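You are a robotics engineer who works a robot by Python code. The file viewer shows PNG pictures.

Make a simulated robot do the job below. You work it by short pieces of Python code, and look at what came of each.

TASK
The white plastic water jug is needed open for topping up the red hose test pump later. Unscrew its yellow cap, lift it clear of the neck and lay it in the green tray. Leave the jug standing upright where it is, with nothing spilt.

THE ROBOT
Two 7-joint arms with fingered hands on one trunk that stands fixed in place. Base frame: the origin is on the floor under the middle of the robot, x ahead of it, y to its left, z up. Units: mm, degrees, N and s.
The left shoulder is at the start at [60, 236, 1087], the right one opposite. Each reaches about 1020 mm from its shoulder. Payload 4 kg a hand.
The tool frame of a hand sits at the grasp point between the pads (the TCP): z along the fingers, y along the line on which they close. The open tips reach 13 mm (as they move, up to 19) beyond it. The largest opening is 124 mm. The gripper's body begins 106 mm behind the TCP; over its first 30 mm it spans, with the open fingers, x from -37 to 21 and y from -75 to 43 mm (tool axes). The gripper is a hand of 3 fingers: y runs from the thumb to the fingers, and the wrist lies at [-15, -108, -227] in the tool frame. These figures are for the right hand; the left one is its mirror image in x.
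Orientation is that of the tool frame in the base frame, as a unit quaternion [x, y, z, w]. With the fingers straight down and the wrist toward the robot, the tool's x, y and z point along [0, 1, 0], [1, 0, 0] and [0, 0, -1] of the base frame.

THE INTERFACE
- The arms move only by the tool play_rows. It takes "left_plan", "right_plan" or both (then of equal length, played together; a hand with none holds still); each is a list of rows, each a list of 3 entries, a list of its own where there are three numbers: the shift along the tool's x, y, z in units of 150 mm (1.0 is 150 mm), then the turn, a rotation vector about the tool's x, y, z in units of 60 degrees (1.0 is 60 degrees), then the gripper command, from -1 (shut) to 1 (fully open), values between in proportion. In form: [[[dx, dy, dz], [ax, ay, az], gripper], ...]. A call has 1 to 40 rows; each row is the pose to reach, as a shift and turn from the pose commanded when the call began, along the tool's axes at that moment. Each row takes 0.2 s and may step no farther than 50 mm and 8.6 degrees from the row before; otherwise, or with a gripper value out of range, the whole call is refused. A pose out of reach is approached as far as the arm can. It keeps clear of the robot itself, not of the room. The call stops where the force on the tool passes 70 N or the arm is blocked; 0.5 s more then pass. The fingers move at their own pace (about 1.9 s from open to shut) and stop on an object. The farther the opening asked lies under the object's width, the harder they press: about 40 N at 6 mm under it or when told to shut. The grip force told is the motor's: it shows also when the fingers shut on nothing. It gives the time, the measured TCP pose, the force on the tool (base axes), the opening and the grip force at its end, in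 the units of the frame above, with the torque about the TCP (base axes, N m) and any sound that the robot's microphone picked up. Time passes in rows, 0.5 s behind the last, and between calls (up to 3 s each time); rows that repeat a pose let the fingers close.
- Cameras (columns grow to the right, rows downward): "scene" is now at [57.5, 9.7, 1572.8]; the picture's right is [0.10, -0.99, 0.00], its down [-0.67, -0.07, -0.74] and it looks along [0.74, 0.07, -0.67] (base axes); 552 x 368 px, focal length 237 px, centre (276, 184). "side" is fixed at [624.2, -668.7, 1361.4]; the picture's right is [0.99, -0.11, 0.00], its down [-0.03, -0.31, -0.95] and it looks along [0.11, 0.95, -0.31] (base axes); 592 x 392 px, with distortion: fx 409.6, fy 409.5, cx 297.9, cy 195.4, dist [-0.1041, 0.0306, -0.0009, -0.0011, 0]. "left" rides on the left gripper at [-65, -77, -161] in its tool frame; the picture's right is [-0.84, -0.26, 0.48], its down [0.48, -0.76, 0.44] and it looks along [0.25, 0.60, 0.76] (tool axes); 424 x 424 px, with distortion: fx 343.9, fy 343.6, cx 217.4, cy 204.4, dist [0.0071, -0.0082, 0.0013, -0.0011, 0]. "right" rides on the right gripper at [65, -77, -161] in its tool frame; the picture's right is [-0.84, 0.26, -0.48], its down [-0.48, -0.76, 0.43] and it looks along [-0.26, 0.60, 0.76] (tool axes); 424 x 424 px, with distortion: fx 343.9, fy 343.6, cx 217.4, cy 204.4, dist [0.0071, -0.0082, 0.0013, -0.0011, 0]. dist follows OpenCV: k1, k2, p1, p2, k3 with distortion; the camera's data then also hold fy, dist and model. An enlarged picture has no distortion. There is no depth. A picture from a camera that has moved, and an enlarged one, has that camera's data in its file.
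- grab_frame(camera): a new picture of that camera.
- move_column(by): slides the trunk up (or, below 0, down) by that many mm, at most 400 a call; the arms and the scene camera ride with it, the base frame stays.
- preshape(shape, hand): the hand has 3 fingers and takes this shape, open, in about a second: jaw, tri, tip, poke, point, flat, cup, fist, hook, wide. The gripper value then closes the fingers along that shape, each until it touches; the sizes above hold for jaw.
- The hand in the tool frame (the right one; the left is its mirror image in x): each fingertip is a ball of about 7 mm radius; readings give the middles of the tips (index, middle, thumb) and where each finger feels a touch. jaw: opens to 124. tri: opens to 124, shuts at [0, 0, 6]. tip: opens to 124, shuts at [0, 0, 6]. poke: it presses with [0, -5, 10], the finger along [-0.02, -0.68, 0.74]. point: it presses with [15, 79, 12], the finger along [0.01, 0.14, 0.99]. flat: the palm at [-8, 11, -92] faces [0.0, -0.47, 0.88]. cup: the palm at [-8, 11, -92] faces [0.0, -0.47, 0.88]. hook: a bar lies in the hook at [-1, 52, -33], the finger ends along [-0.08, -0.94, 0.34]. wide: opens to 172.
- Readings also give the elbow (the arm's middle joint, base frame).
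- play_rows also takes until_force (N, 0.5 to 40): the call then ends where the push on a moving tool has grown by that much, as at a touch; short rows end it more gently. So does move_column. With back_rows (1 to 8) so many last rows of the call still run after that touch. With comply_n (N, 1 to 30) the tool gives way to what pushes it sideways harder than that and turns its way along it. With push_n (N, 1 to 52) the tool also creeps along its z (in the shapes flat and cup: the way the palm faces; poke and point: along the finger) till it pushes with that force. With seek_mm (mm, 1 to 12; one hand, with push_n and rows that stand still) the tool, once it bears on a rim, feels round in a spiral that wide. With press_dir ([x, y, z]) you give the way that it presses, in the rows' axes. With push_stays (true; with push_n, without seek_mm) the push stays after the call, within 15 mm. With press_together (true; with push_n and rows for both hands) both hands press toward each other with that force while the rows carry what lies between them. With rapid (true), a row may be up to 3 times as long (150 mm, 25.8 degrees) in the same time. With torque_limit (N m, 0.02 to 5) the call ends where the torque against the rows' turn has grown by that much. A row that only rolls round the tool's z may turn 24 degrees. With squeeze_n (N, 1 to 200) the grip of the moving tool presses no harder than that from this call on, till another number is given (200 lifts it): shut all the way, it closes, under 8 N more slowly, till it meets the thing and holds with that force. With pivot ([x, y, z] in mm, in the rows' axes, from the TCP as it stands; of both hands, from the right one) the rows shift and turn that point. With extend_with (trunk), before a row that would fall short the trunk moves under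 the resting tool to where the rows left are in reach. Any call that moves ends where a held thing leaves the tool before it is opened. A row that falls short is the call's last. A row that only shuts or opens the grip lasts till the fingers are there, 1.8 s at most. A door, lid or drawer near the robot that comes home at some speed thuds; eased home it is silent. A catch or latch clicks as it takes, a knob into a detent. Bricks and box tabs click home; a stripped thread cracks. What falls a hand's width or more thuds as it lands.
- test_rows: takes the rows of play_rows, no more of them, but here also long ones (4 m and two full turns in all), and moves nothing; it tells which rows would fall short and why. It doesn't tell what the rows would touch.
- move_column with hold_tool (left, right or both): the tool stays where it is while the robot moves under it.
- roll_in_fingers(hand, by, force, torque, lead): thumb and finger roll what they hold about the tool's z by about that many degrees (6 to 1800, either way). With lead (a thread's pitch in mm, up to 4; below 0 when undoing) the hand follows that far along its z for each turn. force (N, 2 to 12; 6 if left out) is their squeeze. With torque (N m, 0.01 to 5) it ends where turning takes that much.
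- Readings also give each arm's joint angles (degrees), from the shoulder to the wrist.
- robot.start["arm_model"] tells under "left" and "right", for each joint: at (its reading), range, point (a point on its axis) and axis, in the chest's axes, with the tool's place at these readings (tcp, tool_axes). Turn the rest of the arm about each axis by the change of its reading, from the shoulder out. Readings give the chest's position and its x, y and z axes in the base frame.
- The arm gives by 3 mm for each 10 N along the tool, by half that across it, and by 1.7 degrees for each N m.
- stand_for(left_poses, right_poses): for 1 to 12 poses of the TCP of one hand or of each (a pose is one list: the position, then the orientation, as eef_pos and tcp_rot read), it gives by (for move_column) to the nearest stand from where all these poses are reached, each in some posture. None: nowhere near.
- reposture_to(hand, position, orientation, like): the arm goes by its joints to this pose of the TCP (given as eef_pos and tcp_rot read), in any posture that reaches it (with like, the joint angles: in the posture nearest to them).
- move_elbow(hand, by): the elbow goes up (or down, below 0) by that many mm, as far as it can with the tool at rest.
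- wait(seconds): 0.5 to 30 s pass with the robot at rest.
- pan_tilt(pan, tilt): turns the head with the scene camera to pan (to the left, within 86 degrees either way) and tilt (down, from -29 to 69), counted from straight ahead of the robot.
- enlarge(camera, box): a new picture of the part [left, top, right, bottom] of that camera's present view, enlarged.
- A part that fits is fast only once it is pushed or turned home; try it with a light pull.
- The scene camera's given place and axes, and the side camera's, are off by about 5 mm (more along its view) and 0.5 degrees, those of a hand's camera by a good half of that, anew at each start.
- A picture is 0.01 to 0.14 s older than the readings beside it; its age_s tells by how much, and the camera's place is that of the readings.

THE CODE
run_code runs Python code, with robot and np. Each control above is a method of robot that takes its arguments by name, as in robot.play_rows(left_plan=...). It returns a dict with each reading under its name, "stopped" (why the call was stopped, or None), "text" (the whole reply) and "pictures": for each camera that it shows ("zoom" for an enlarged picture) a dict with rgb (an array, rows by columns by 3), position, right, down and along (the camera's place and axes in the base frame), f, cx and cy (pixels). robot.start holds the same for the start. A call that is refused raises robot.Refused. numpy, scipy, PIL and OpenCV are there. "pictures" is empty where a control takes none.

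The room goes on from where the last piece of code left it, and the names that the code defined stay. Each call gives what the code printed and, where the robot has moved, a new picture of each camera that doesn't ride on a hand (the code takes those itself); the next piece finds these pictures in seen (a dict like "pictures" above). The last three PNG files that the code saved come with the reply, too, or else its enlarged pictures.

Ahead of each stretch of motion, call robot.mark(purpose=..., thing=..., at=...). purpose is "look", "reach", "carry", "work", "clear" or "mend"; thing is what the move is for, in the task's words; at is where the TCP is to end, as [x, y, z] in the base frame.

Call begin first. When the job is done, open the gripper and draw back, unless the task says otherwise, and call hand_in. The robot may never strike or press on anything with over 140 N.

Request:
begin()

```text
The code runs in /workdir/runs/start0.
clock: 0.0
left_eef_pos: [454.5, 421.9, 1258.9]
left_tcp_rot: [0.707, 0.707, -0.001, -0.001]
left_contact_force: [-0.4, 0.2, 1.2]
left_moment: [-0.02, 0.01, 0.03]
left_grip_width: 123.7
left_finger_force: 0.0
left_shape: jaw
left_fingertips: [[-8.2, 68.8, 5.2], [8.7, 68.8, 4.7], [-0.1, -69.2, 1.8]]
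left_joint angles: [5.3, -17.2, -3.5, 104.9, -14.2, 52.6, -11.2]
left_elbow: [-22.2, 362.9, 1455.5]
right_eef_pos: [569.1, -53.8, 1303.0]
right_tcp_rot: [0.707, 0.708, -0.001, -0.001]
right_contact_force: [-0.8, -0.3, -0.2]
right_moment: [0.02, 0.01, 0.0]
right_grip_width: 123.3
right_finger_force: 0.0
right_shape: jaw
right_fingertips: [[8.4, 69.2, 4.9], [-9.5, 68.2, 5.0], [-0.3, -68.9, 1.1]]
right_joint angles: [-34.5, 13.6, 3.8, 85.2, -41.1, 65.6, 43.6]
right_elbow: [167.5, -291.7, 1464.7]
trunk travel left (down, up): [-450.0, 140.0]
chest position: [2.0, 0.5, 1086.2]
chest axes: [[1.0, 0.0, -0.001], [0.0, 1.0, -0.0006], [0.001, 0.0006, 1.0]]
head pan, tilt: [5.8, 42.0]
at 0 s; pictures: scene, side
```

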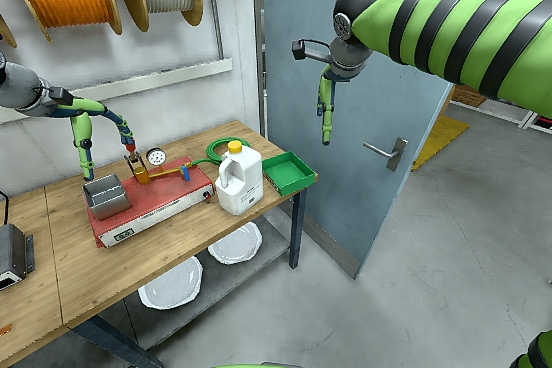

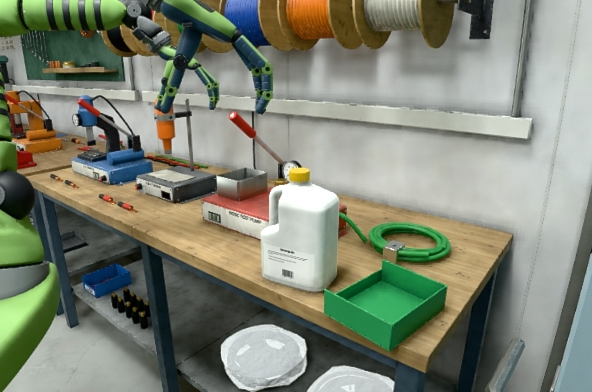

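```python
from PIL import Image
import cv2, json
def save(p,name):
    Image.fromarray(np.asarray(p['rgb']).astype(np.uint8)).save(name)
def cam(p):
    return {k:(np.round(v,4).tolist() if not isinstance(v,str) else v) for k,v in p.items() if k!='rgb' and v is not None}
print(robot.start.keys())
for k,p in robot.start['pictures'].items(): print(k,cam(p))
z1=robot.enlarge(camera='scene',box=[195,125,325,225])['pictures']['zoom']
z2=robot.enlarge(camera='side',box=[240,150,460,360])['pictures']['zoom']
print(cam(z1),cam(z2),z1['rgb'].shape,z2['rgb'].shape)
save(z1,'z1.png');save(z2,'z2.png')
print(json.dumps(robot.start['arm_model'],default=str))
```

```text
dict_keys(['stopped', 'text', 'clock', 'left_eef_pos', 'left_tcp_rot', 'left_contact_force', 'left_moment', 'left_grip_width', 'left_finger_force', 'left_shape', 'left_fingertips', 'left_joint angles', 'left_elbow', 'right_eef_pos', 'right_tcp_rot', 'right_contact_force', 'right_moment', 'right_grip_width', 'right_finger_force', 'right_shape', 'right_fingertips', 'right_joint angles', 'right_elbow', 'trunk travel left (down, up)', 'chest position', 'chest axes', 'head pan, tilt', 'pictures', 'arm_model'])
scene {'position': [57.5, 9.7, 1572.8], 'right': [0.1009, -0.9949, 0.0005], 'down': [-0.6668, -0.068, -0.7421], 'along': [0.7384, 0.0745, -0.6702], 'f': 237.1, 'cx': 276.0, 'cy': 184.0, 'age_s': 0.048}
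right {'position': [491.4, 10.4, 1463.2], 'right': [0.2565, -0.8378, 0.4821], 'down': [-0.7607, -0.4826, -0.434], 'along': [0.5962, -0.2554, -0.7611], 'f': 343.9, 'cx': 217.4, 'cy': 204.4, 'fy': 343.6, 'dist': [0.0071, -0.0082, 0.0013, -0.0011, 0.0], 'model': 'radial', 'age_s': 0.041}
left {'position': [378.8, 358.0, 1421.2], 'right': [-0.2563, -0.838, -0.4819], 'down': [-0.7606, 0.4825, -0.4345], 'along': [0.5965, 0.2552, -0.7609], 'f': 343.9, 'cx': 217.4, 'cy': 204.4, 'fy': 343.6, 'dist': [0.0071, -0.0082, 0.0013, -0.0011, 0.0], 'model': 'radial', 'age_s': 0.036}
side {'position': [624.2, -668.7, 1361.4], 'right': [0.9938, -0.1111, 0.0], 'down': [-0.0341, -0.3055, -0.9516], 'along': [0.1057, 0.9457, -0.3074], 'f': 409.6, 'cx': 297.9, 'cy': 195.4, 'fy': 409.5, 'dist': [-0.1041, 0.0306, -0.0009, -0.0011, 0.0], 'model': 'radial', 'age_s': 0.028}
{'position': [57.5, 9.7, 1572.8], 'right': [0.1009, -0.9949, 0.0005], 'down': [-0.6668, -0.068, -0.7421], 'along': [0.7384, 0.0745, -0.6702], 'f': 872.7, 'cx': 334.9, 'cy': 217.1, 'age_s': 0.048} {'position': [624.2, -668.7, 1361.4], 'right': [0.9938, -0.1111, 0.0], 'down': [-0.0341, -0.3055, -0.9516], 'along': [0.1057, 0.9457, -0.3074], 'f': 742.0, 'cx': 197.2, 'cy': 83.5, 'age_s': 0.028} (368, 552, 3) (393, 592, 3)
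{"left": {"at": [5.25, -17.17, -3.49, 104.93, -14.16, 52.64, -11.17], "range": [[-129.0, 129.0], [-84.0, 118.0], [-147.0, 147.0], [2.0, 147.0], [-164.0, 164.0], [-115.0, 115.0], [-172.0, 172.0]], "point": [[59.1, 176.0, -161.2], [58.9, 234.9, 0.5], [23.7, 270.9, 108.6], [-21.3, 364.3, 369.9], [94.5, 396.4, 404.9], [344.1, 435.3, 401.4], [386.2, 435.4, 345.5]], "axis": [[-0.001, 0.3423, 0.9396], [-0.0912, 0.9356, -0.341], [0.2949, -0.3017, -0.9067], [-0.1489, 0.9228, -0.3555], [-0.988, -0.154, 0.0141], [-0.1546, 0.9811, -0.116], [-0.6027, -0.0006, 0.798]], "slides": [false, false, false, false, false, false, false], "tcp": [451.9, 420.4, 174.7], "tool_axes": [[0.0001, 1.0, 0.0008], [1.0, -0.0001, 0.0011], [0.0011, 0.0008, -1.0]]}, "right": {"at": [-34.54, 13.58, 3.75, 85.19, -41.11, 65.62, 43.58], "range": [[-129.0, 129.0], [-84.0, 118.0], [-147.0, 147.0], [2.0, 147.0], [-164.0, 164.0], [-115.0, 115.0], [-172.0, 172.0]], "point": [[59.1, -177.2, -161.4], [58.9, -236.3, 0.2], [81.8, -261.2, 114.6], [165.3, -293.9, 380.9], [262.5, -229.5, 426.7], [458.3, -71.0, 444.0], [500.5, -71.0, 388.1]], "axis": [[0.001, 0.3435, -0.9392], [-0.5672, 0.7736, 0.2824], [0.1925, -0.2088, 0.9588], [-0.6185, 0.7328, 0.2838], [0.7754, 0.6278, 0.0686], [-0.5501, 0.7247, -0.415], [0.6027, 0.0005, -0.798]], "slides": [false, false, false, false, false, false, false], "tcp": [566.2, -55.7, 217.4], "tool_axes": [[0.0001, 1.0, 0.0006], [1.0, -0.0001, 0.0011], [0.0011, 0.0006, -1.0]]}}
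at 0 s; pictures: z1.png, z2.png
```

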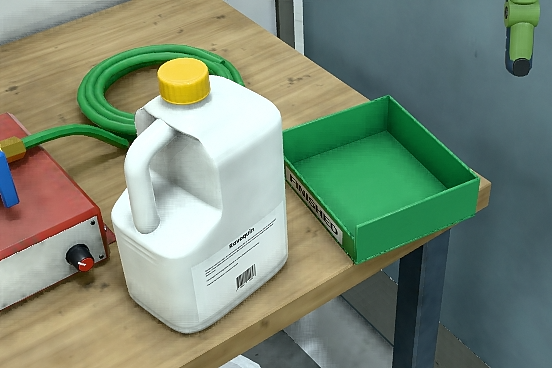

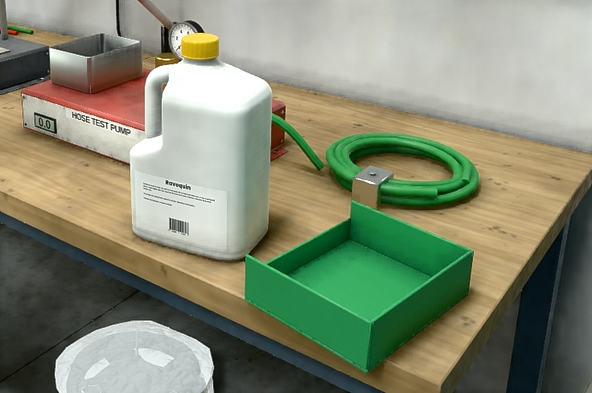

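```python
zs=robot.enlarge(camera='scene',box=[205,135,275,220])['pictures']['zoom']
zd=robot.enlarge(camera='side',box=[250,160,350,300])['pictures']['zoom']
print(cam(zs),cam(zd),zs['rgb'].shape,zd['rgb'].shape)
def big(p,name,s=2):
    im=Image.fromarray(np.asarray(p['rgb']).astype(np.uint8)); im.resize((int(im.width*s),int(im.height*s)),Image.LANCZOS).save(name)
big(zs,'zs.png');big(zd,'zd.png')
L0=robot.start['pictures']['left'];R0=robot.start['pictures']['right']
Image.fromarray(np.hstack([L0['rgb'],R0['rgb']]).astype(np.uint8)).save('hands.png')
```

```text
{'position': [57.5, 9.7, 1572.8], 'right': [0.1009, -0.9949, 0.0005], 'down': [-0.6668, -0.068, -0.7421], 'along': [0.7384, 0.0745, -0.6702], 'f': 1026.7, 'cx': 431.9, 'cy': 212.1, 'age_s': 0.048} {'position': [624.2, -668.7, 1361.4], 'right': [0.9938, -0.1111, 0.0], 'down': [-0.0341, -0.3055, -0.9516], 'along': [0.1057, 0.9457, -0.3074], 'f': 1139.2, 'cx': 289.9, 'cy': 98.7, 'age_s': 0.028} (368, 552, 3) (393, 592, 3)
at 0 s; pictures: zs.png, zd.png, hands.png
```

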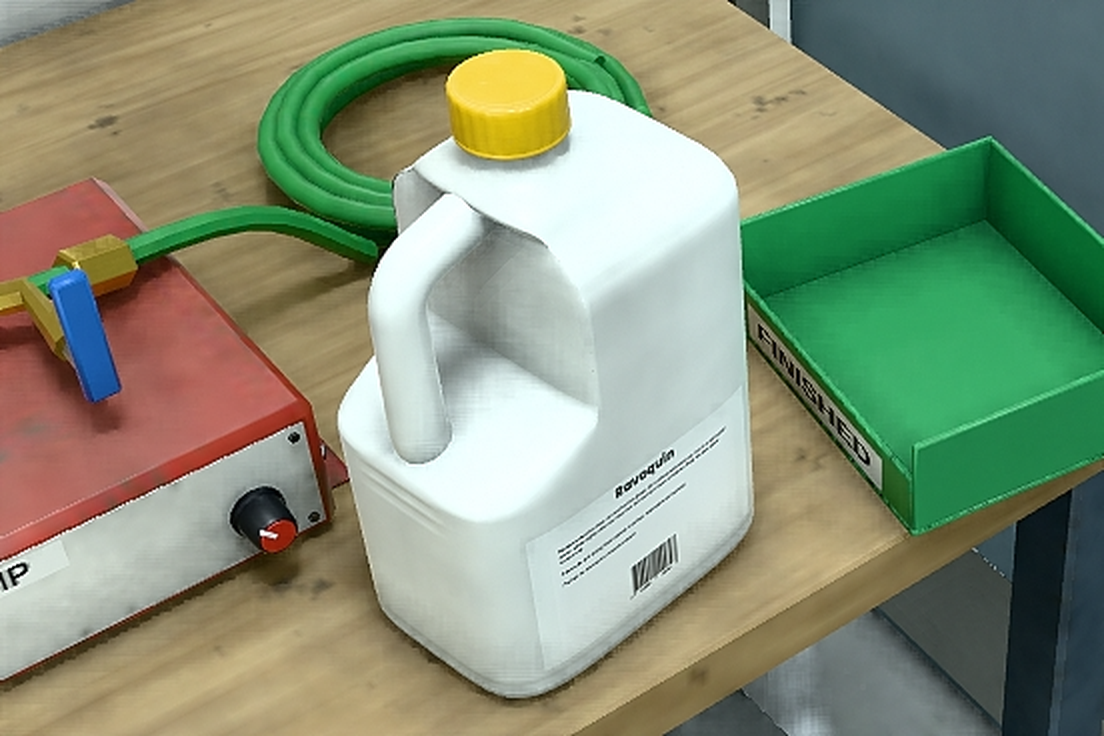

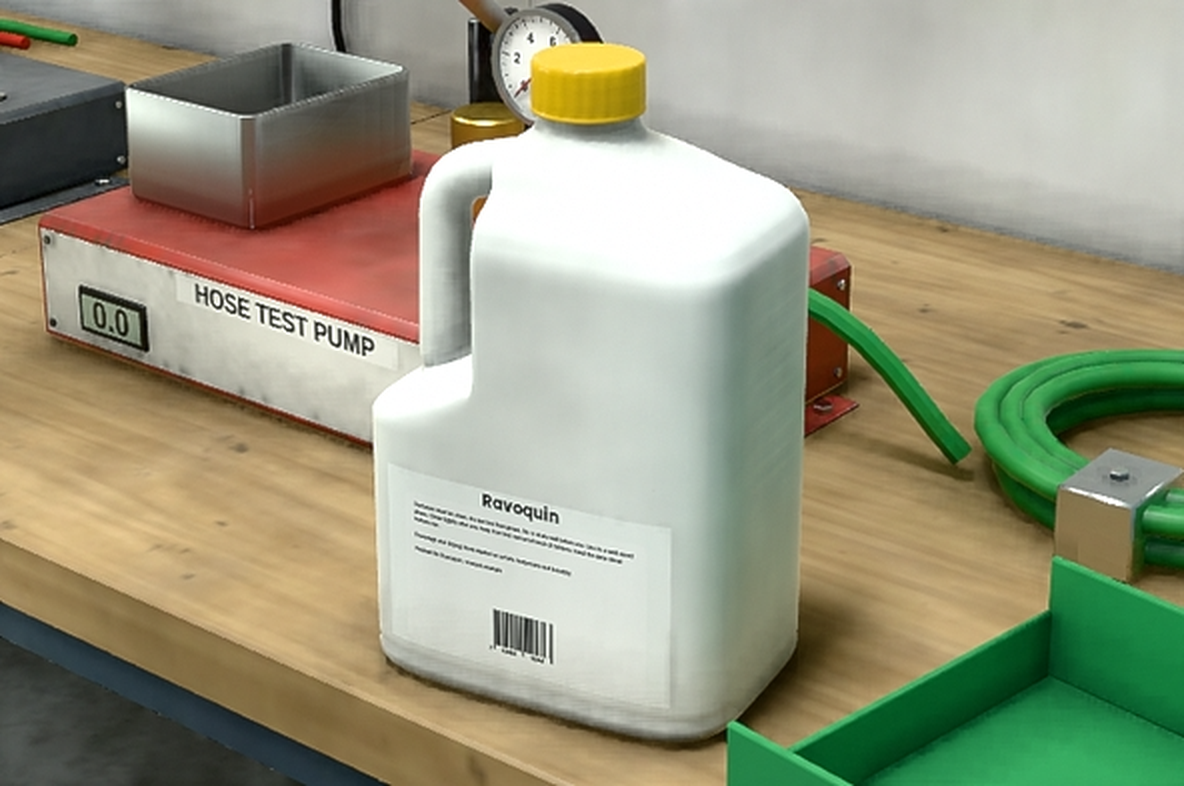

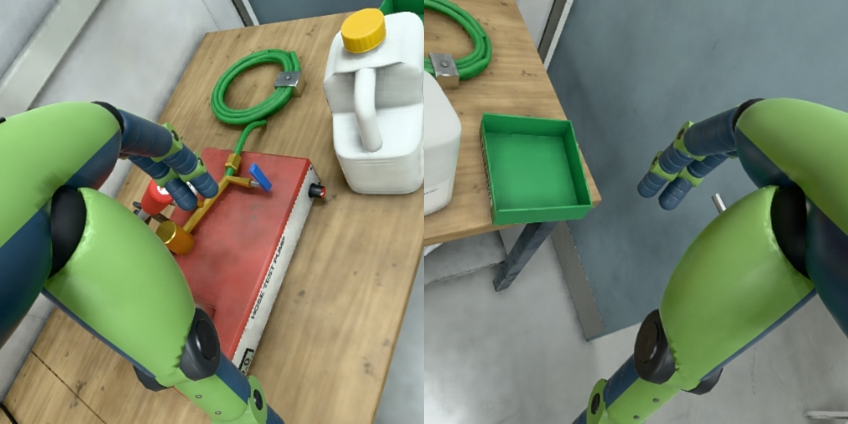

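```python
def ray(p,u,v):
    f=p['f'];fy=p.get('fy') or f
    x=(u-p['cx'])/f;y=(v-p['cy'])/fy
    if p.get('dist') is not None:
        K=np.array([[f,0,p['cx']],[0,fy,p['cy']],[0,0,1.]])
        x,y=cv2.undistortPoints(np.array([[[u,v]]],float),K,np.array(p['dist'],float))[0,0]
    d=np.array(p['right'])*x+np.array(p['down'])*y+np.array(p['along'])
    return np.array(p['position'],float),d/np.linalg.norm(d)
def tri(*obs):
    A=np.zeros((3,3));b=np.zeros(3);rs=[ray(*o) for o in obs]
    for o,d in rs:
        M=np.eye(3)-np.outer(d,d);A+=M;b+=M@o
    X=np.linalg.solve(A,b)
    return np.round(X,1),[round(float(np.linalg.norm(np.cross(X-o,d))),1) for o,d in rs]
def onz(p,u,v,z):
    o,d=ray(p,u,v);return np.round(o+d*(z-o[2])/d[2],1)
def proj(p,X):
    X=np.atleast_2d(X).astype(float)-np.array(p['position'])
    x=X@np.array(p['right']);y=X@np.array(p['down']);z=X@np.array(p['along'])
    f=p['f'];fy=p.get('fy') or f
    K=np.array([[f,0,p['cx']],[0,fy,p['cy']],[0,0,1.]])
    d=np.array(p['dist'],float) if p.get('dist') is not None else np.zeros(5)
    return cv2.projectPoints(np.c_[x,y,z],np.zeros(3),np.zeros(3),K,d)[0][:,0]
print('cap top',tri((zs,253,41),(zd,294,28.5)),tri((zs,253,41),(zd,294,28.5),(L0,364,24)))
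print('barcode',tri((zs,654/2,566/2),(zd,522/2,633/2)))
print('label TL',tri((zs,527/2,543/2),(zd,388/2,463/2)))
print('label TR',tri((zs,741/2,386/2),(zd,671/2,528/2)))
print('label BL',tri((zs,544/2,668/2),(zd,393/2,636/2)))
print('notch',tri((zs,597/2,410/2),(zd,471/2,397/2)))
print('tray far right top',tri((z1,388,96),(z2,473,251),(R0,570-424,121)))
print('tray near right top',tri((z1,479,178),(z2,372,322),(R0,591-424,206)))
print('tray near left top',tri((z1,356,229),(z2,246,256),(R0,494-424,211)))
print('tray near left bottom',tri((z1,355,264),(z2,246,301)))
print('tray near right bottom',tri((z1,475,212),(z2,368,372)))
print('tray far right inner bottom',tri((z1,386,130),(R0,564-424,137)))
print('tray far left top',tri((z2,351,202),(R0,484-424,113)))
zl=robot.enlarge(camera='left',box=[224,0,424,200])['pictures']['zoom'];big(zl,'zl.png')
zr=robot.enlarge(camera='right',box=[0,60,200,260])['pictures']['zoom'];big(zr,'zr.png')
```

```text
cap top (array([ 726.8,  218.2, 1132.8]), [0.2, 0.2]) (array([ 726.6,  218.3, 1132.5]), [0.5, 0.1, 0.6])
barcode (array([693.7, 169.7, 900.2]), [0.3, 0.3])
label TL (array([641.8, 209.5, 962.2]), [0.5, 0.5])
label TR (array([750.3, 135.5, 962.1]), [0.1, 0.1])
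label BL (array([642.5, 210.8, 881.2]), [1.5, 1.5])
notch (array([ 677. ,  182.7, 1004.2]), [3.2, 3.2])
tray far right top (array([1017.4,   36.2,  920.5]), [1.6, 1.1, 2.5])
tray near right top (array([858.2, -78.6, 920.3]), [2.3, 2.3, 4.4])
tray near left top (array([759.3,  59.9, 917.6]), [3.3, 1.9, 4.6])
tray near left bottom (array([762.6,  57.3, 861. ]), [1.1, 1.1])
tray near right bottom (array([860.7, -80.7, 865.9]), [1.5, 1.5])
tray far right inner bottom (array([1008.3,   33.9,  873.8]), [2.8, 2.8])
tray far left top (array([918.4, 170.6, 920.3]), [0.2, 0.2])
at 0 s; pictures: zl.png, zr.png
```

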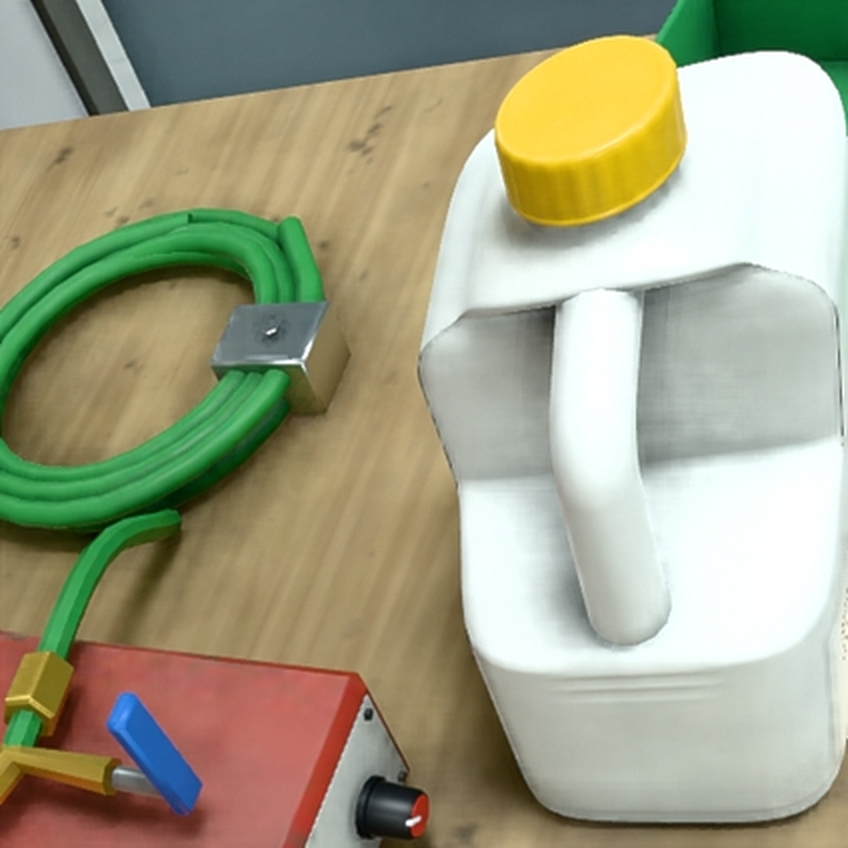

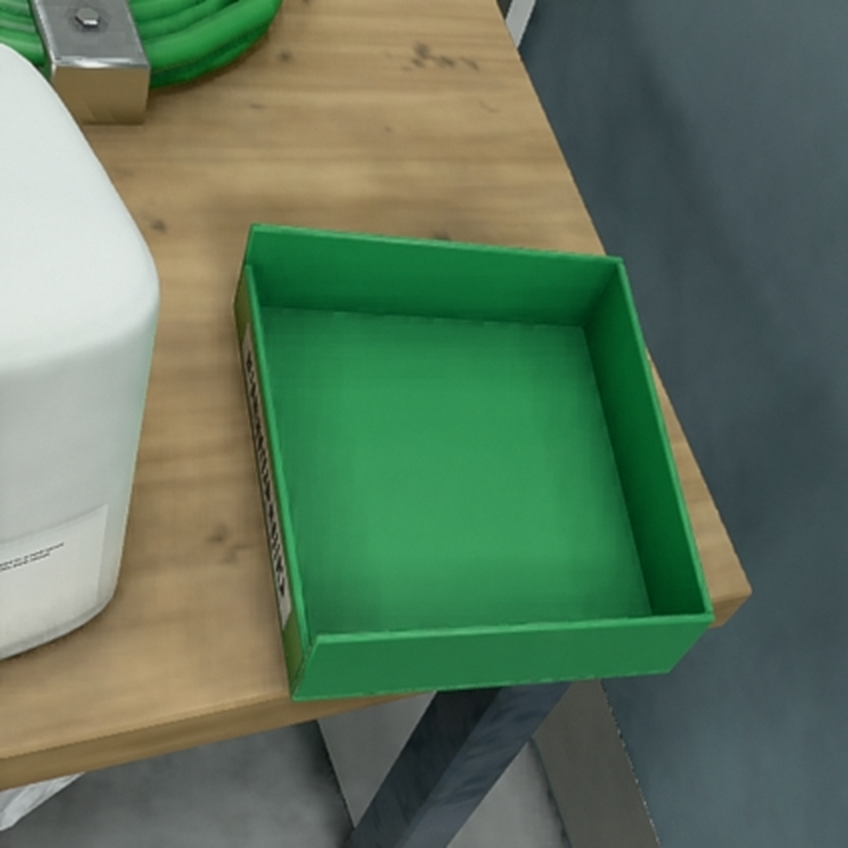

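```python
zp=robot.enlarge(camera='scene',box=[70,100,230,250])['pictures']['zoom'];big(zp,'zp.png')
zq=robot.enlarge(camera='side',box=[190,100,350,250])['pictures']['zoom'];big(zq,'zq.png')
C=np.array([726.7,218.3,1132.6]);ang=np.radians(-34.3)
U=np.array([np.cos(ang),np.sin(ang),0]);N=np.array([-np.sin(ang),np.cos(ang),0]);Z=np.array([0,0,1.])
def loc(X): 
    d=np.array(X)-C; return np.round([d@U,d@N,X[2]],1)
def onplane(p,u,v,n0=0):
    o,d=ray(p,u,v);t=((C+N*n0-o)@N)/(d@N);return loc(o+d*t)
for nm,(u,v) in dict(hl_low=(421,350),hr_low=(470,340),hl_mid=(420,260),hr_mid=(470,260),hl_top=(421,195),hbend=(437,160),htop=(470,144),hin=(473,200),base=(445,365)).items():
    print(nm,onplane(zd,u/2,v/2))
for nm,(u,v) in dict(base=(421,445),mid=(410,380),bend=(399,295),top=(462,212)).items():
    print('s',nm,onplane(zs,u/2,v/2))
for a,b in [((421,445),(630,620)),((399,295),(595,440)),((462,208),(600,300))]:
    X,e=tri((zs,a[0]/2,a[1]/2),(zl,b[0]/2,b[1]/2));print(X,e,loc(X))
print('knob',tri((zs,277/2,535/2),(zl,415/2,815/2)))
print('pump corner',tri((zs,310/2,405/2),(zl,358/2,677/2)))
print('blue',tri((zs,70/2,275/2),(zl,125/2,700/2)),tri((zs,103/2,395/2),(zl,188/2,803/2)))
```

```text
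hl_low [-82.7  -0.  990. ]
hr_low [-57.6  -0.  999.4]
hl_mid [ -82.2   -0.  1032. ]
hr_mid [ -57.     0.  1036.2]
hl_top [ -80.9   -0.  1061.8]
hbend [ -72.5   -0.  1078.7]
htop [ -56.1   -0.  1088.1]
hin [ -55.     0.  1063.5]
base [-70.5  -0.  985.2]
s base [-70.3  -0.  989.3]
s mid [ -69.5   -0.  1024.8]
s bend [ -67.    -0.  1067.4]
s top [ -30.6   -0.  1087.4]
[671.2 259.  986.8] [0.0, 0.0] [-68.8   2.3 986.8]
[ 674.4  255.8 1068. ] [2.5, 2.5] [ -64.3    1.5 1068. ]
[ 703.1  235.6 1088.9] [0.6, 0.6] [-2.9200e+01  1.0000e+00  1.0889e+03]
knob (array([699.3, 347.8, 896.3]), [0.3, 0.3])
pump corner (array([746.1, 339.9, 935.2]), [0.7, 0.7])
blue (array([ 711.4,  414.9, 1034.5]), [0.7, 0.7]) (array([711.7, 419.2, 964.5]), [0.6, 0.6])
at 0 s; pictures: zp.png, zq.png
```

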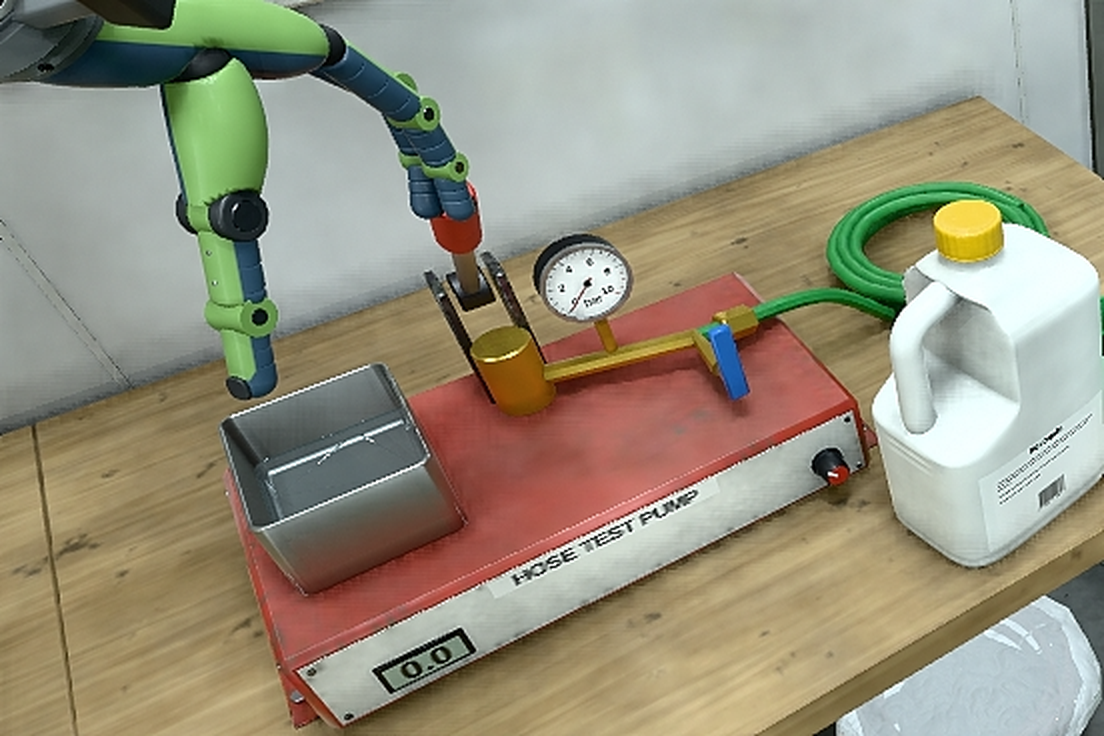

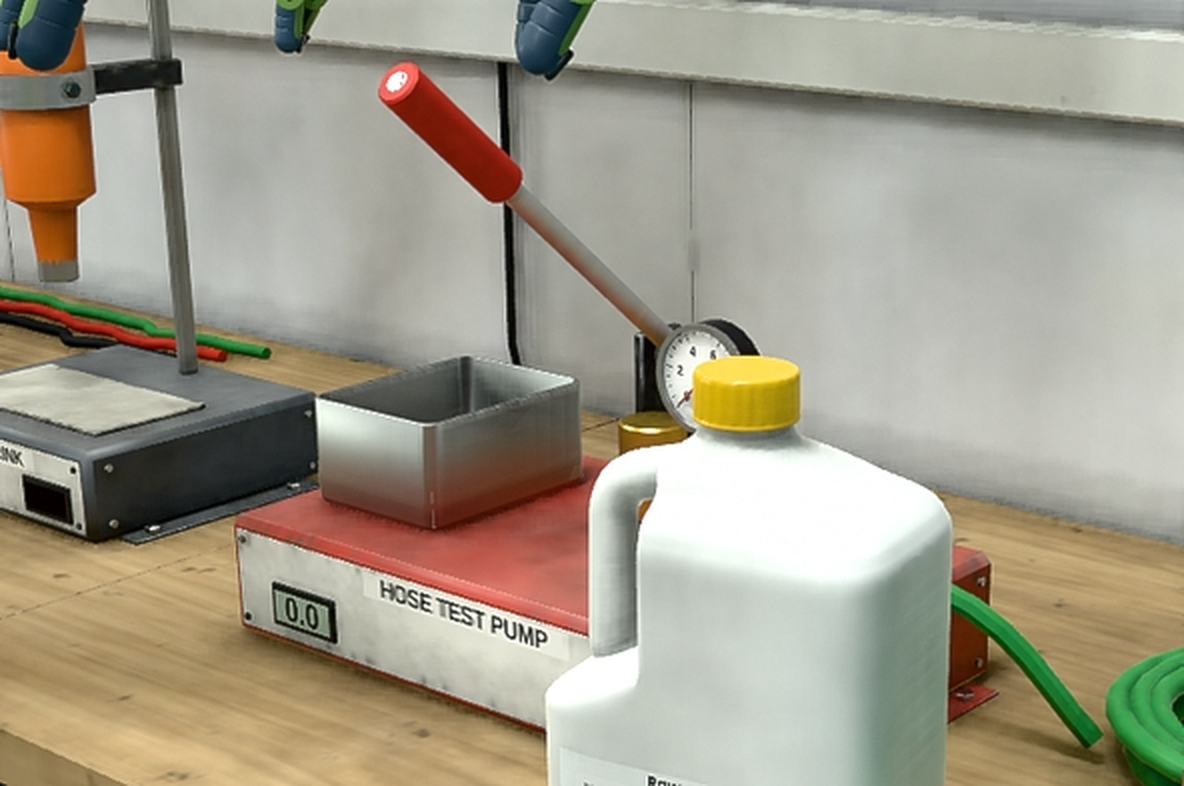

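```python
from scipy.spatial.transform import Rotation as Rot, Slerp
print('lever tip',tri((zq,398/2,80/2),(L0,158,188)))
print('lever grip end',tri((zq,507/2,190/2),(zp,459/2,243/2)))
print('lever root',tri((zq,662/2,335/2),(zp,470/2,285/2)))
print('tank',tri((zq,433/2,423/2),(zp,257/2,527/2)),tri((zq,578/2,380/2),(zp,432/2,457/2)),tri((zq,319/2,396/2),(zp,222/2,421/2)))
print('tank2',tri((zq,433/2,423/2),(zp,432/2,457/2)),tri((zq,319/2,396/2),(zp,257/2,527/2)))
print('gauge',tri((zq,697/2,378/2),(zp,587/2,283/2)))
def frame(y,z):
    z=np.array(z,float);z/=np.linalg.norm(z);y=np.array(y,float);y-=z*(y@z);y/=np.linalg.norm(y)
    return Rot.from_matrix(np.c_[np.cross(y,z),y,z])
def down(a): return frame([np.cos(np.radians(a)),np.sin(np.radians(a)),0],[0,0,-1])
def pose(p,R): return list(map(float,p))+list(map(float,R.as_quat()))
H=C-69.5*U;H[2]=1030;print(H)
for a in range(-50,131,15):
    r=robot.stand_for(right_poses=[pose([C[0],C[1],1130],down(a))])
    print(a,{k:v for k,v in r.items() if k in('by','text')})
```

```text
lever tip (array([ 573.1,  466.5, 1230.4]), [1.6, 1.6])
lever grip end (array([ 626.3,  518.4, 1160.7]), [1.2, 1.2])
lever root (array([ 719.1,  609.5, 1054. ]), [0.6, 0.6])
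tank (array([563.9, 725.1, 958.8]), [13.6, 13.6]) (array([644.7, 627.6, 992.9]), [36.9, 36.9]) (array([ 522.7,  656.6, 1041.5]), [35.9, 35.9])
tank2 (array([ 577.9,  573.6, 1012.4]), [0.2, 0.2]) (array([ 504.8,  649.6, 1011.5]), [0.4, 0.4])
gauge (array([ 733.9,  525.5, 1049.4]), [1.0, 1.0])
[ 669.28616853  257.4650604  1030.        ]
-50 {'text': 'by: None', 'by': None}
-35 {'text': 'by: None', 'by': None}
-20 {'text': 'by: None', 'by': None}
-5 {'text': 'by: None', 'by': None}
10 {'text': 'by: 100.0', 'by': 100.0}
25 {'text': 'by: 100.0', 'by': 100.0}
40 {'text': 'by: 100.0', 'by': 100.0}
55 {'text': 'by: 100.0', 'by': 100.0}
70 {'text': 'by: None', 'by': None}
85 {'text': 'by: None', 'by': None}
100 {'text': 'by: None', 'by': None}
115 {'text': 'by: None', 'by': None}
130 {'text': 'by: None', 'by': None}
at 0 s; pictures: scene, side
```

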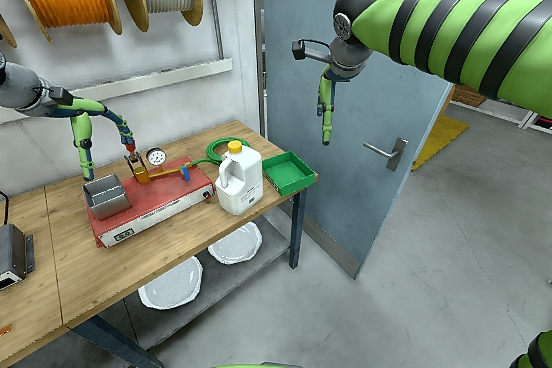

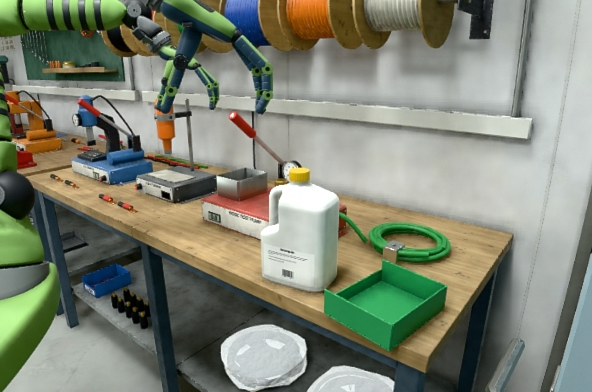

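```python
from scipy.optimize import least_squares
AM=robot.start['arm_model']
def fk(h,q,dz=0,full=False):
    m=AM[h];R=np.eye(3);t=np.zeros(3);pts=[]
    for i in range(7):
        p=np.array(m['point'][i]);pts.append(R@p+t)
        Ri=Rot.from_rotvec(np.array(m['axis'][i])*np.radians(q[i]-m['at'][i])).as_matrix()
        t=R@(p-Ri@p)+t;R=R@Ri
    off=np.array([2.0,0.5,1086.2+dz])
    P=R@np.array(m['tcp'])+t+off;Rt=R@np.array(m['tool_axes']).T
    if full: return P,Rt,np.array(pts)+off
    return P,Rt
def ik(h,P,R,q0,dz=0,w=0.002):
    lo,hi=np.array(AM[h]['range']).T
    q0=np.clip(q0,lo+2.1,hi-2.1)
    def res(q):
        p,r=fk(h,q,dz);return np.r_[p-P,np.degrees(Rot.from_matrix(r@R.as_matrix().T).as_rotvec())*3,w*(q-q0)]
    s=least_squares(res,q0,bounds=(lo+2,hi-2));return s.x,np.linalg.norm(res(s.x)[:6])
for dz in (100,140):
  for h in ('right','left'):
    print(h,dz)
    for seq in (range(30,-200,-15),range(30,220,15)):
        q=np.array(AM[h]['at'])
        for a in seq:
            q,e=ik(h,np.r_[C[:2],1130],down(a),q,dz)
            print('  ',a,np.round(q),round(e,1))
            if e>5:break
def rows_from(P0,R0_,poses,grips):
    out=[]
    for (P,R),g in zip(poses,grips):
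        d=R0_.inv().apply(np.array(P)-P0)/150;a=np.degrees((R0_.inv()*R).as_rotvec())/60
        out.append([d.tolist(),a.tolist(),float(g)])
    return out
S=robot.start
Pr=np.array(S['right_eef_pos']);Rr=Rot.from_quat(S['right_tcp_rot'])
Pl=np.array(S['left_eef_pos']);Rl=Rot.from_quat(S['left_tcp_rot'])
for a in (-20,-10,0,30,60,70,80):
    r=robot.test_rows(right_plan=rows_from(Pr,Rr,[(np.r_[C[:2],1130],down(a))],[1]))
    print(a,r['text'])
```

```text
right 100
   30 [-31.  62.  12.  55. -42.  43.  24.] 0.0
   15 [-36.  62.   4.  54. -44.  47.  42.] 0.0
   0 [-41.  65.  -2.  50. -45.  54.  57.] 0.0
   -15 [-44.  70.  -6.  41. -44.  65.  69.] 0.0
   -30 [-44.  80.  -7.  22. -43.  81.  75.] 0.0
   -45 [-43.  86.   5.  12. -57.  91.  86.] 13.2
   30 [-31.  62.  12.  55. -42.  43.  24.] 0.0
   45 [-24.  64.  22.  53. -39.  45.   4.] 0.0
   60 [-20.  68.  32.  46. -35.  51. -17.] 0.0
   75 [-20.  74.  39.  34. -31.  62. -38.] 0.0
   90 [-25.  84.  53.  12. -38.  78. -57.] 5.6
left 100
   30 [-35.  37. -35.  92. -39.  34.  64.] 0.0
   15 [-28.  33. -26.  94. -39.  28.  48.] 0.0
   0 [-16.  30. -13.  94. -34.  24.  27.] 0.0
   -15 [ -1.  29.   3.  92. -26.  26.   2.] 0.0
   -30 [ 12.  32.  18.  88. -19.  31. -20.] 0.0
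   -45 [ 20.  36.  29.  83. -15.  39. -40.] 0.0
   -60 [ 23.  41.  35.  76. -13.  50. -55.] 0.0
   -75 [ 23.  46.  39.  68. -13.  63. -68.] 0.0
   -90 [ 21.  51.  41.  59. -14.  76. -80.] 0.0
   -105 [ 18.  57.  42.  49. -17.  90. -92.] 0.0
   -120 [  12.   62.   41.   36.  -20.  104. -104.] 0.0
   -135 [   1.   64.   10.   27.   -0.  113. -125.] 4.5
   -150 [  -2.   61.    2.   32.   -0.  113. -141.] 16.3
   30 [-35.  37. -35.  92. -39.  34.  64.] 0.0
   45 [-39.  41. -39.  88. -37.  43.  76.] 0.0
   60 [-40.  46. -42.  82. -32.  53.  86.] 0.0
   75 [-39.  50. -43.  75. -28.  64.  95.] 0.0
   90 [-37.  55. -44.  67. -22.  76. 103.] 0.0
   105 [-34.  60. -45.  58. -17.  88. 111.] 0.0
   120 [-30.  64. -46.  47. -11. 100. 121.] 0.0
   135 [-24.  69. -45.  34.  -5. 113. 132.] 0.0
   150 [-23.  67. -44.  37.  -0. 113. 146.] 13.4
right 140
   30 [-30.  63.  11.  58. -44.  39.  27.] 0.0
   15 [-36.  64.   2.  58. -46.  42.  46.] 0.0
   0 [-41.  66.  -4.  54. -46.  50.  61.] 0.0
   -15 [-44.  71.  -7.  46. -44.  61.  72.] 0.0
   -30 [-44.  79.  -9.  31. -42.  75.  80.] 0.0
   -45 [-42.  88.   2.  12. -53.  90.  87.] 8.9
   30 [-30.  63.  11.  58. -44.  39.  27.] 0.0
   45 [-23.  65.  22.  56. -41.  40.   6.] 0.0
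   60 [-18.  69.  32.  50. -37.  46. -16.] 0.0
   75 [-17.  75.  40.  40. -34.  57. -37.] 0.0
   90 [-24.  86.  51.  12. -36.  77. -59.] 1.2
   105 [-23.  88.  66.  12. -48.  82. -72.] 16.7
left 140
   30 [-42.  44. -48.  94. -23.  25.  55.] 0.0
   15 [-34.  38. -38.  96. -26.  20.  40.] 0.0
   0 [-21.  33. -22.  96. -26.  18.  22.] 0.0
   -15 [ -4.  32.  -3.  94. -22.  20.  -1.] 0.0
   -30 [ 10.  34.  14.  91. -16.  26. -24.] 0.0
   -45 [ 19.  38.  25.  85. -13.  35. -42.] 0.0
   -60 [ 23.  42.  32.  79. -11.  46. -58.] 0.0
   -75 [ 24.  47.  36.  71. -12.  58. -71.] 0.0
   -90 [ 22.  52.  38.  62. -13.  72. -82.] 0.0
   -105 [ 19.  58.  39.  52. -16.  85. -94.] 0.0
   -120 [  14.   63.   39.   41.  -19.   99. -106.] 0.0
   -135 [   8.   69.   38.   28.  -23.  112. -120.] 0.0
   -150 [  -1.   65.    2.   30.   -0.  113. -142.] 9.6
   30 [-42.  44. -48.  94. -23.  25.  55.] 0.0
   45 [-46.  50. -53.  90. -20.  34.  67.] 0.0
   60 [-46.  55. -56.  85. -16.  45.  77.] 0.0
   75 [-45.  59. -58.  78. -11.  57.  87.] 0.0
   90 [-43.  64. -59.  70.  -7.  69.  96.] 0.0
   105 [-39.  67. -60.  61.  -3.  82. 106.] 0.0
   120 [-34.  70. -60.  51.   2.  95. 116.] 0.0
   135 [-28.  73. -60.  40.   8. 107. 128.] 0.0
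   150 [-21.  70. -42.  35.  -0. 113. 148.] 6.5
-20 right hand would fall short: row 1 (row 1: the arm is stretched; short by 12.0 mm and 1.0 degrees; the last pose is in reach with the trunk moved by 50.0 mm; with extend_with the robot looks for a place from which the rows are in reach)
right fingertips at the last pose, as now bent (base frame): [[794.0, 201.0, 1126.0], [788.0, 185.0, 1126.0], [661.0, 241.0, 1129.0]]
-10 every row is in reach
right fingertips at the last pose, as now bent (base frame): [[795.0, 213.0, 1126.0], [792.0, 196.0, 1126.0], [658.0, 229.0, 1129.0]]
0 every row is in reach
right fingertips at the last pose, as now bent (base frame): [[795.0, 225.0, 1126.0], [795.0, 208.0, 1126.0], [657.0, 217.0, 1129.0]]
30 every row is in reach
right fingertips at the last pose, as now bent (base frame): [[782.0, 258.0, 1126.0], [790.0, 244.0, 1126.0], [666.0, 183.0, 1129.0]]
60 every row is in reach
right fingertips at the last pose, as now bent (base frame): [[754.0, 281.0, 1126.0], [768.0, 272.0, 1126.0], [691.0, 157.0, 1129.0]]
70 right hand would fall short: row 1 (row 1: the arm is stretched; short by 5.0 mm and 1.0 degrees; the last pose is in reach with the trunk moved by 50.0 mm; with extend_with the robot looks for a place from which the rows are in reach)
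right fingertips at the last pose, as now bent (base frame): [[742.0, 285.0, 1126.0], [758.0, 279.0, 1126.0], [702.0, 152.0, 1129.0]]
80 right hand would fall short: row 1 (row 1: the arm is stretched; short by 22.0 mm and 5.0 degrees; the last pose is in reach with the trunk moved by 100.0 mm; with extend_with the robot looks for a place from which the rows are in reach)
right fingertips at the last pose, as now bent (base frame): [[730.0, 286.0, 1126.0], [747.0, 283.0, 1126.0], [714.0, 149.0, 1129.0]]
at 0 s; pictures: scene, side
```

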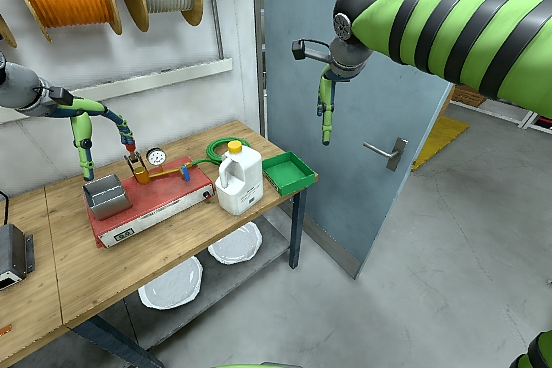

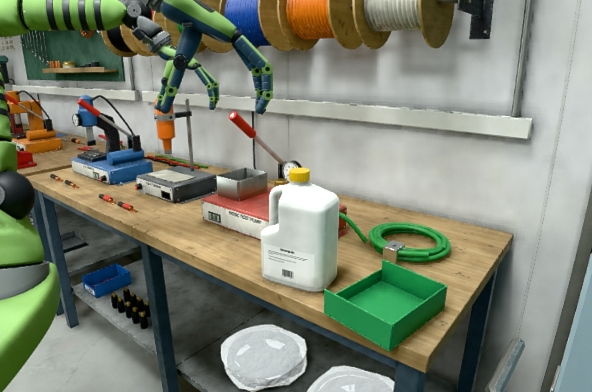

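```python
def sm(t): return t*t*(3-2*t)
def bez(pts,t):
    pts=[np.array(p,float) for p in pts]
    while len(pts)>1: pts=[a+(b-a)*t for a,b in zip(pts,pts[1:])]
    return pts[0]
def path(pts,Ra,Rb,n,rs=(0,1)):
    sl=Slerp([0,1],Rot.concatenate([Ra,Rb]));out=[]
    for i in range(1,n+1):
        t=i/n
        out.append((bez(pts,sm(t)),sl(sm(np.clip((t-rs[0])/(rs[1]-rs[0]),0,1)))))
    return out
def steps(P0,R0_,ps):
    a=[(P0,R0_)]+ps
    return max(np.linalg.norm(q[0]-p[0]) for p,q in zip(a,a[1:])),max(np.degrees((p[1].inv()*q[1]).magnitude()) for p,q in zip(a,a[1:]))
DZ=120
tilt=np.radians(10)
zL=U*np.cos(tilt)-Z*np.sin(tilt);RL=frame(N,zL)
preL=H-zL*70
Pl1=Pl+Z*DZ;Pr1=Pr+Z*DZ
pl=path([Pl1,Pl1+[20,-70,-60],preL-zL*60+Z*40,preL],Rl,RL,20)
Y0=-24
preR=np.r_[C[:2],1185]
pr=path([Pr1,Pr1+[60,130,-40],preR+Z*70,preR],Rr,down(Y0),20)
print(steps(Pl1,Rl,pl),steps(Pr1,Rr,pr))
lev=np.linspace([573,466.5,1230],[719,610,1054],40)
boxL=np.array([[x,y,z] for x in(-24,28) for y in(-77,0,90) for z in(-147,-70,12)]+[[-65,-77,-161],[15,-108,-227]])
q=np.array(AM['left']['at']);qr=np.array(AM['right']['at'])
for (P,R),(P2,R2) in zip(pl,pr):
    q,e=ik('left',P,R,q,DZ);qr,e2=ik('right',P2,R2,qr,DZ)
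    pts=P+R.apply(boxL);pts2=P2+R2.apply(boxL*[-1,1,1])
    d=np.min(np.linalg.norm(pts[:,None]-lev[None],axis=2));dd=np.min(np.linalg.norm(pts[:,None]-pts2[None],axis=2))
    print(np.round(P),np.round(q),round(e,1),'elbow',np.round(fk('left',q,DZ,True)[2][3]),'lever',round(d),'hands',round(dd),round(e2,1))
for tp,ya in(([868,33,882],30),([868,33,882],20),([888,47,882],20)):
    for dz in(120,60,0):
        qq,e=ik('right',np.array(tp),down(ya),qr,dz);print(tp,ya,dz,np.round(qq),round(e,1))
```

```text
(np.float64(35.36317506169475), np.float64(7.086126297242921)) (np.float64(35.18570522919746), np.float64(1.8000936244961563))
[ 455.  420. 1378.] [  5. -17.  -4. 105. -14.  52. -11.] 0.0 elbow [ -19.  365. 1576.] lever 140 hands 364 0.0
[ 456.  416. 1373.] [  5. -17.  -4. 106. -13.  51. -10.] 0.0 elbow [ -21.  365. 1576.] lever 136 hands 356 0.0
[ 459.  410. 1366.] [  5. -18.  -5. 108. -11.  48.  -9.] 0.0 elbow [ -25.  365. 1575.] lever 130 hands 344 0.0
[ 463.  402. 1355.] [  5. -18.  -6. 111.  -9.  44.  -7.] 0.0 elbow [ -28.  365. 1574.] lever 121 hands 330 0.0
[ 469.  392. 1340.] [  5. -19.  -7. 115.  -6.  39.  -6.] 0.0 elbow [ -31.  365. 1573.] lever 109 hands 314 0.0
[ 476.  383. 1320.] [  4. -19.  -9. 119.  -2.  33.  -5.] 0.0 elbow [ -32.  368. 1572.] lever 93 hands 299 0.0
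[ 485.  373. 1296.] [  2. -18. -13. 124.   3.  25.  -6.] 0.0 elbow [ -29.  374. 1570.] lever 76 hands 273 0.0
[ 497.  363. 1269.] [ -5. -17. -21. 128.  10.  16. -10.] 0.0 elbow [ -22.  389. 1566.] lever 63 hands 242 0.0
[ 509.  354. 1238.] [-23. -17. -38. 133.  16.   6. -13.] 0.0 elbow [ -11.  422. 1553.] lever 62 hands 213 0.0
[ 523.  345. 1207.] [-47. -20. -61. 137.  14.  -5. -10.] 0.0 elbow [   4.  470. 1525.] lever 38 hands 188 0.0
[ 537.  337. 1176.] [-66. -26. -80. 140.  11. -16.  -8.] 0.0 elbow [  26.  519. 1486.] lever 28 hands 169 0.0
[ 551.  330. 1146.] [-78. -35. -92. 142.   9. -27.  -8.] 0.0 elbow [  50.  565. 1433.] lever 44 hands 155 0.0
[ 564.  323. 1119.] [-85. -45. -99. 143.   5. -36.  -8.] 0.0 elbow [  73.  600. 1370.] lever 27 hands 145 0.0
[ 576.  317. 1096.] [ -89.  -54. -104.  142.    0.  -44.   -8.] 0.0 elbow [  92.  621. 1308.] lever 45 hands 138 0.0
[ 587.  311. 1077.] [ -91.  -62. -108.  142.   -5.  -49.   -7.] 0.0 elbow [ 106.  630. 1252.] lever 68 hands 133 0.0
[ 596.  306. 1063.] [ -93.  -68. -110.  141.   -9.  -53.   -6.] 0.0 elbow [ 116.  631. 1206.] lever 88 hands 129 0.0
[ 603.  302. 1053.] [ -94.  -73. -112.  140.  -13.  -56.   -5.] 0.0 elbow [ 122.  628. 1170.] lever 104 hands 124 0.0
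[ 608.  299. 1047.] [ -94.  -77. -113.  139.  -15.  -57.   -4.] 0.0 elbow [ 127.  625. 1145.] lever 115 hands 121 0.0
[ 611.  297. 1043.] [ -95.  -79. -113.  138.  -17.  -58.   -3.] 0.0 elbow [ 130.  621. 1129.] lever 123 hands 119 0.0
[ 612.  296. 1042.] [ -95.  -80. -113.  138.  -17.  -59.   -3.] 0.0 elbow [ 131.  620. 1124.] lever 125 hands 118 0.0
[868, 33, 882] 30 120 [ -5.  87.  25.  36. -48.  33.  -1.] 0.0
[868, 33, 882] 30 60 [ -6.  81.  25.  40. -47.  36.   1.] 0.0
[868, 33, 882] 30 0 [ -7.  76.  25.  40. -45.  40.   0.] 0.0
[868, 33, 882] 20 120 [ -8.  84.  16.  40. -51.  30.  18.] 0.0
[868, 33, 882] 20 60 [ -9.  79.  17.  43. -50.  33.  18.] 0.0
[868, 33, 882] 20 0 [-10.  74.  18.  43. -48.  38.  17.] 0.0
[888, 47, 882] 20 120 [-12.  97.  18.  12. -39.  41.   2.] 0.1
[888, 47, 882] 20 60 [-12.  87.  17.  25. -43.  40.   8.] 0.0
[888, 47, 882] 20 0 [-13.  83.  17.  26. -42.  44.   8.] 0.0
at 0 s; pictures: none, as the robot has not moved
```

```python
boxL=np.array([[x,y,z] for x in(-24,0,28) for y in np.linspace(-77,90,8) for z in np.linspace(-147,12,8)]+[[-65,-77,-161],[-85,-90,-175],[15,-108,-227]])
pl=path([Pl1,np.array([455,300,1300]),np.array([520,290,1075]),preL],Rl,RL,22)
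pr=path([Pr1,Pr1+[70,110,-40],preR+Z*70,preR],Rr,down(Y0),22)
print(steps(Pl1,Rl,pl),steps(Pr1,Rr,pr))
q=np.array(AM['left']['at']);qr=np.array(AM['right']['at'])
for (P,R),(P2,R2) in zip(pl,pr):
    q,e=ik('left',P,R,q,DZ);qr,e2=ik('right',P2,R2,qr,DZ)
    pts=P+R.apply(boxL);pts2=P2+R2.apply(boxL*[-1,1,1])
    d=np.min(np.linalg.norm(pts[:,None]-lev[None],axis=2));dd=np.min(np.linalg.norm(pts[:,None]-pts2[None],axis=2))
    print(np.round(P),np.round(q),round(e,1),'elbow',np.round(fk('left',q,DZ,True)[2][3]),'lever',round(d),'hands',round(dd),round(e2,1))
```

```text
(np.float64(31.76553820610045), np.float64(6.445672199598317)) (np.float64(32.26276711827969), np.float64(1.6373986216705432))
[ 455.  420. 1377.] [  5. -17.  -4. 105. -14.  52. -11.] 0.0 elbow [ -19.  365. 1576.] lever 140 hands 327 0.0
[ 455.  414. 1373.] [  5. -18.  -4. 107. -13.  51. -10.] 0.0 elbow [ -23.  364. 1576.] lever 137 hands 320 0.0
[ 455.  404. 1366.] [  5. -18.  -4. 109. -12.  48.  -8.] 0.0 elbow [ -28.  363. 1575.] lever 132 hands 309 0.0
[ 456.  393. 1355.] [  6. -19.  -4. 112. -11.  45.  -6.] 0.0 elbow [ -34.  362. 1574.] lever 125 hands 297 0.0
[ 458.  379. 1341.] [  6. -20.  -4. 116.  -9.  40.  -4.] 0.0 elbow [ -40.  361. 1572.] lever 117 hands 284 0.0
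[ 461.  366. 1323.] [  5. -21.  -5. 120.  -7.  35.  -2.] 0.0 elbow [ -45.  361. 1571.] lever 108 hands 273 0.0
[ 465.  352. 1302.] [  5. -21.  -7. 125.  -3.  28.  -1.] 0.0 elbow [ -47.  363. 1570.] lever 99 hands 264 0.0
[ 471.  340. 1277.] [  2. -21. -10. 130.   1.  20.  -1.] 0.0 elbow [ -44.  370. 1568.] lever 92 hands 253 0.0
[ 479.  328. 1251.] [ -4. -20. -17. 135.   5.  11.  -2.] 0.0 elbow [ -37.  386. 1564.] lever 88 hands 225 0.0
[ 488.  319. 1222.] [-19. -19. -32. 140.   7.   1.  -1.] 0.0 elbow [ -24.  417. 1553.] lever 80 hands 202 0.0
[ 499.  311. 1193.] [-39. -19. -52. 144.   2. -10.   5.] 0.0 elbow [  -2.  452. 1537.] lever 68 hands 182 0.0
[ 511.  305. 1165.] [-70. -39. -76. 145.  41. -26. -43.] 4.6 elbow [  12.  570. 1420.] lever 60 hands 168 0.0
[ 524.  301. 1139.] [-79. -58. -81. 145.  42. -39. -53.] 10.4 elbow [  36.  625. 1294.] lever 62 hands 157 0.0
[ 538.  298. 1115.] [-83. -75. -84. 145.  36. -47. -58.] 11.8 elbow [  52.  634. 1176.] lever 61 hands 150 0.0
[ 551.  296. 1094.] [-84. -82. -90. 145.  25. -50. -53.] 9.1 elbow [  59.  626. 1124.] lever 66 hands 144 0.0
[ 565.  295. 1077.] [-85. -82. -97. 145.  11. -51. -39.] 3.0 elbow [  69.  625. 1119.] lever 80 hands 139 0.0
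[ 577.  295. 1064.] [ -87.  -82. -102.  144.    1.  -53.  -29.] 0.0 elbow [  82.  624. 1115.] lever 95 hands 135 0.0
[ 589.  295. 1055.] [ -89.  -82. -106.  142.   -6.  -54.  -21.] 0.0 elbow [  95.  622. 1113.] lever 106 hands 131 0.0
[ 599.  295. 1049.] [ -91.  -82. -109.  140.  -11.  -56.  -14.] 0.0 elbow [ 107.  621. 1112.] lever 115 hands 125 0.0
[ 606.  296. 1045.] [ -93.  -82. -111.  139.  -14.  -57.  -10.] 0.0 elbow [ 117.  619. 1111.] lever 121 hands 121 0.0
[ 611.  296. 1043.] [ -94.  -82. -112.  138.  -16.  -58.   -7.] 0.0 elbow [ 123.  618. 1111.] lever 124 hands 119 0.0
[ 612.  296. 1042.] [ -94.  -82. -112.  138.  -17.  -58.   -6.] 0.0 elbow [ 125.  618. 1111.] lever 125 hands 118 0.0
at 0 s; pictures: none, as the robot has not moved
```

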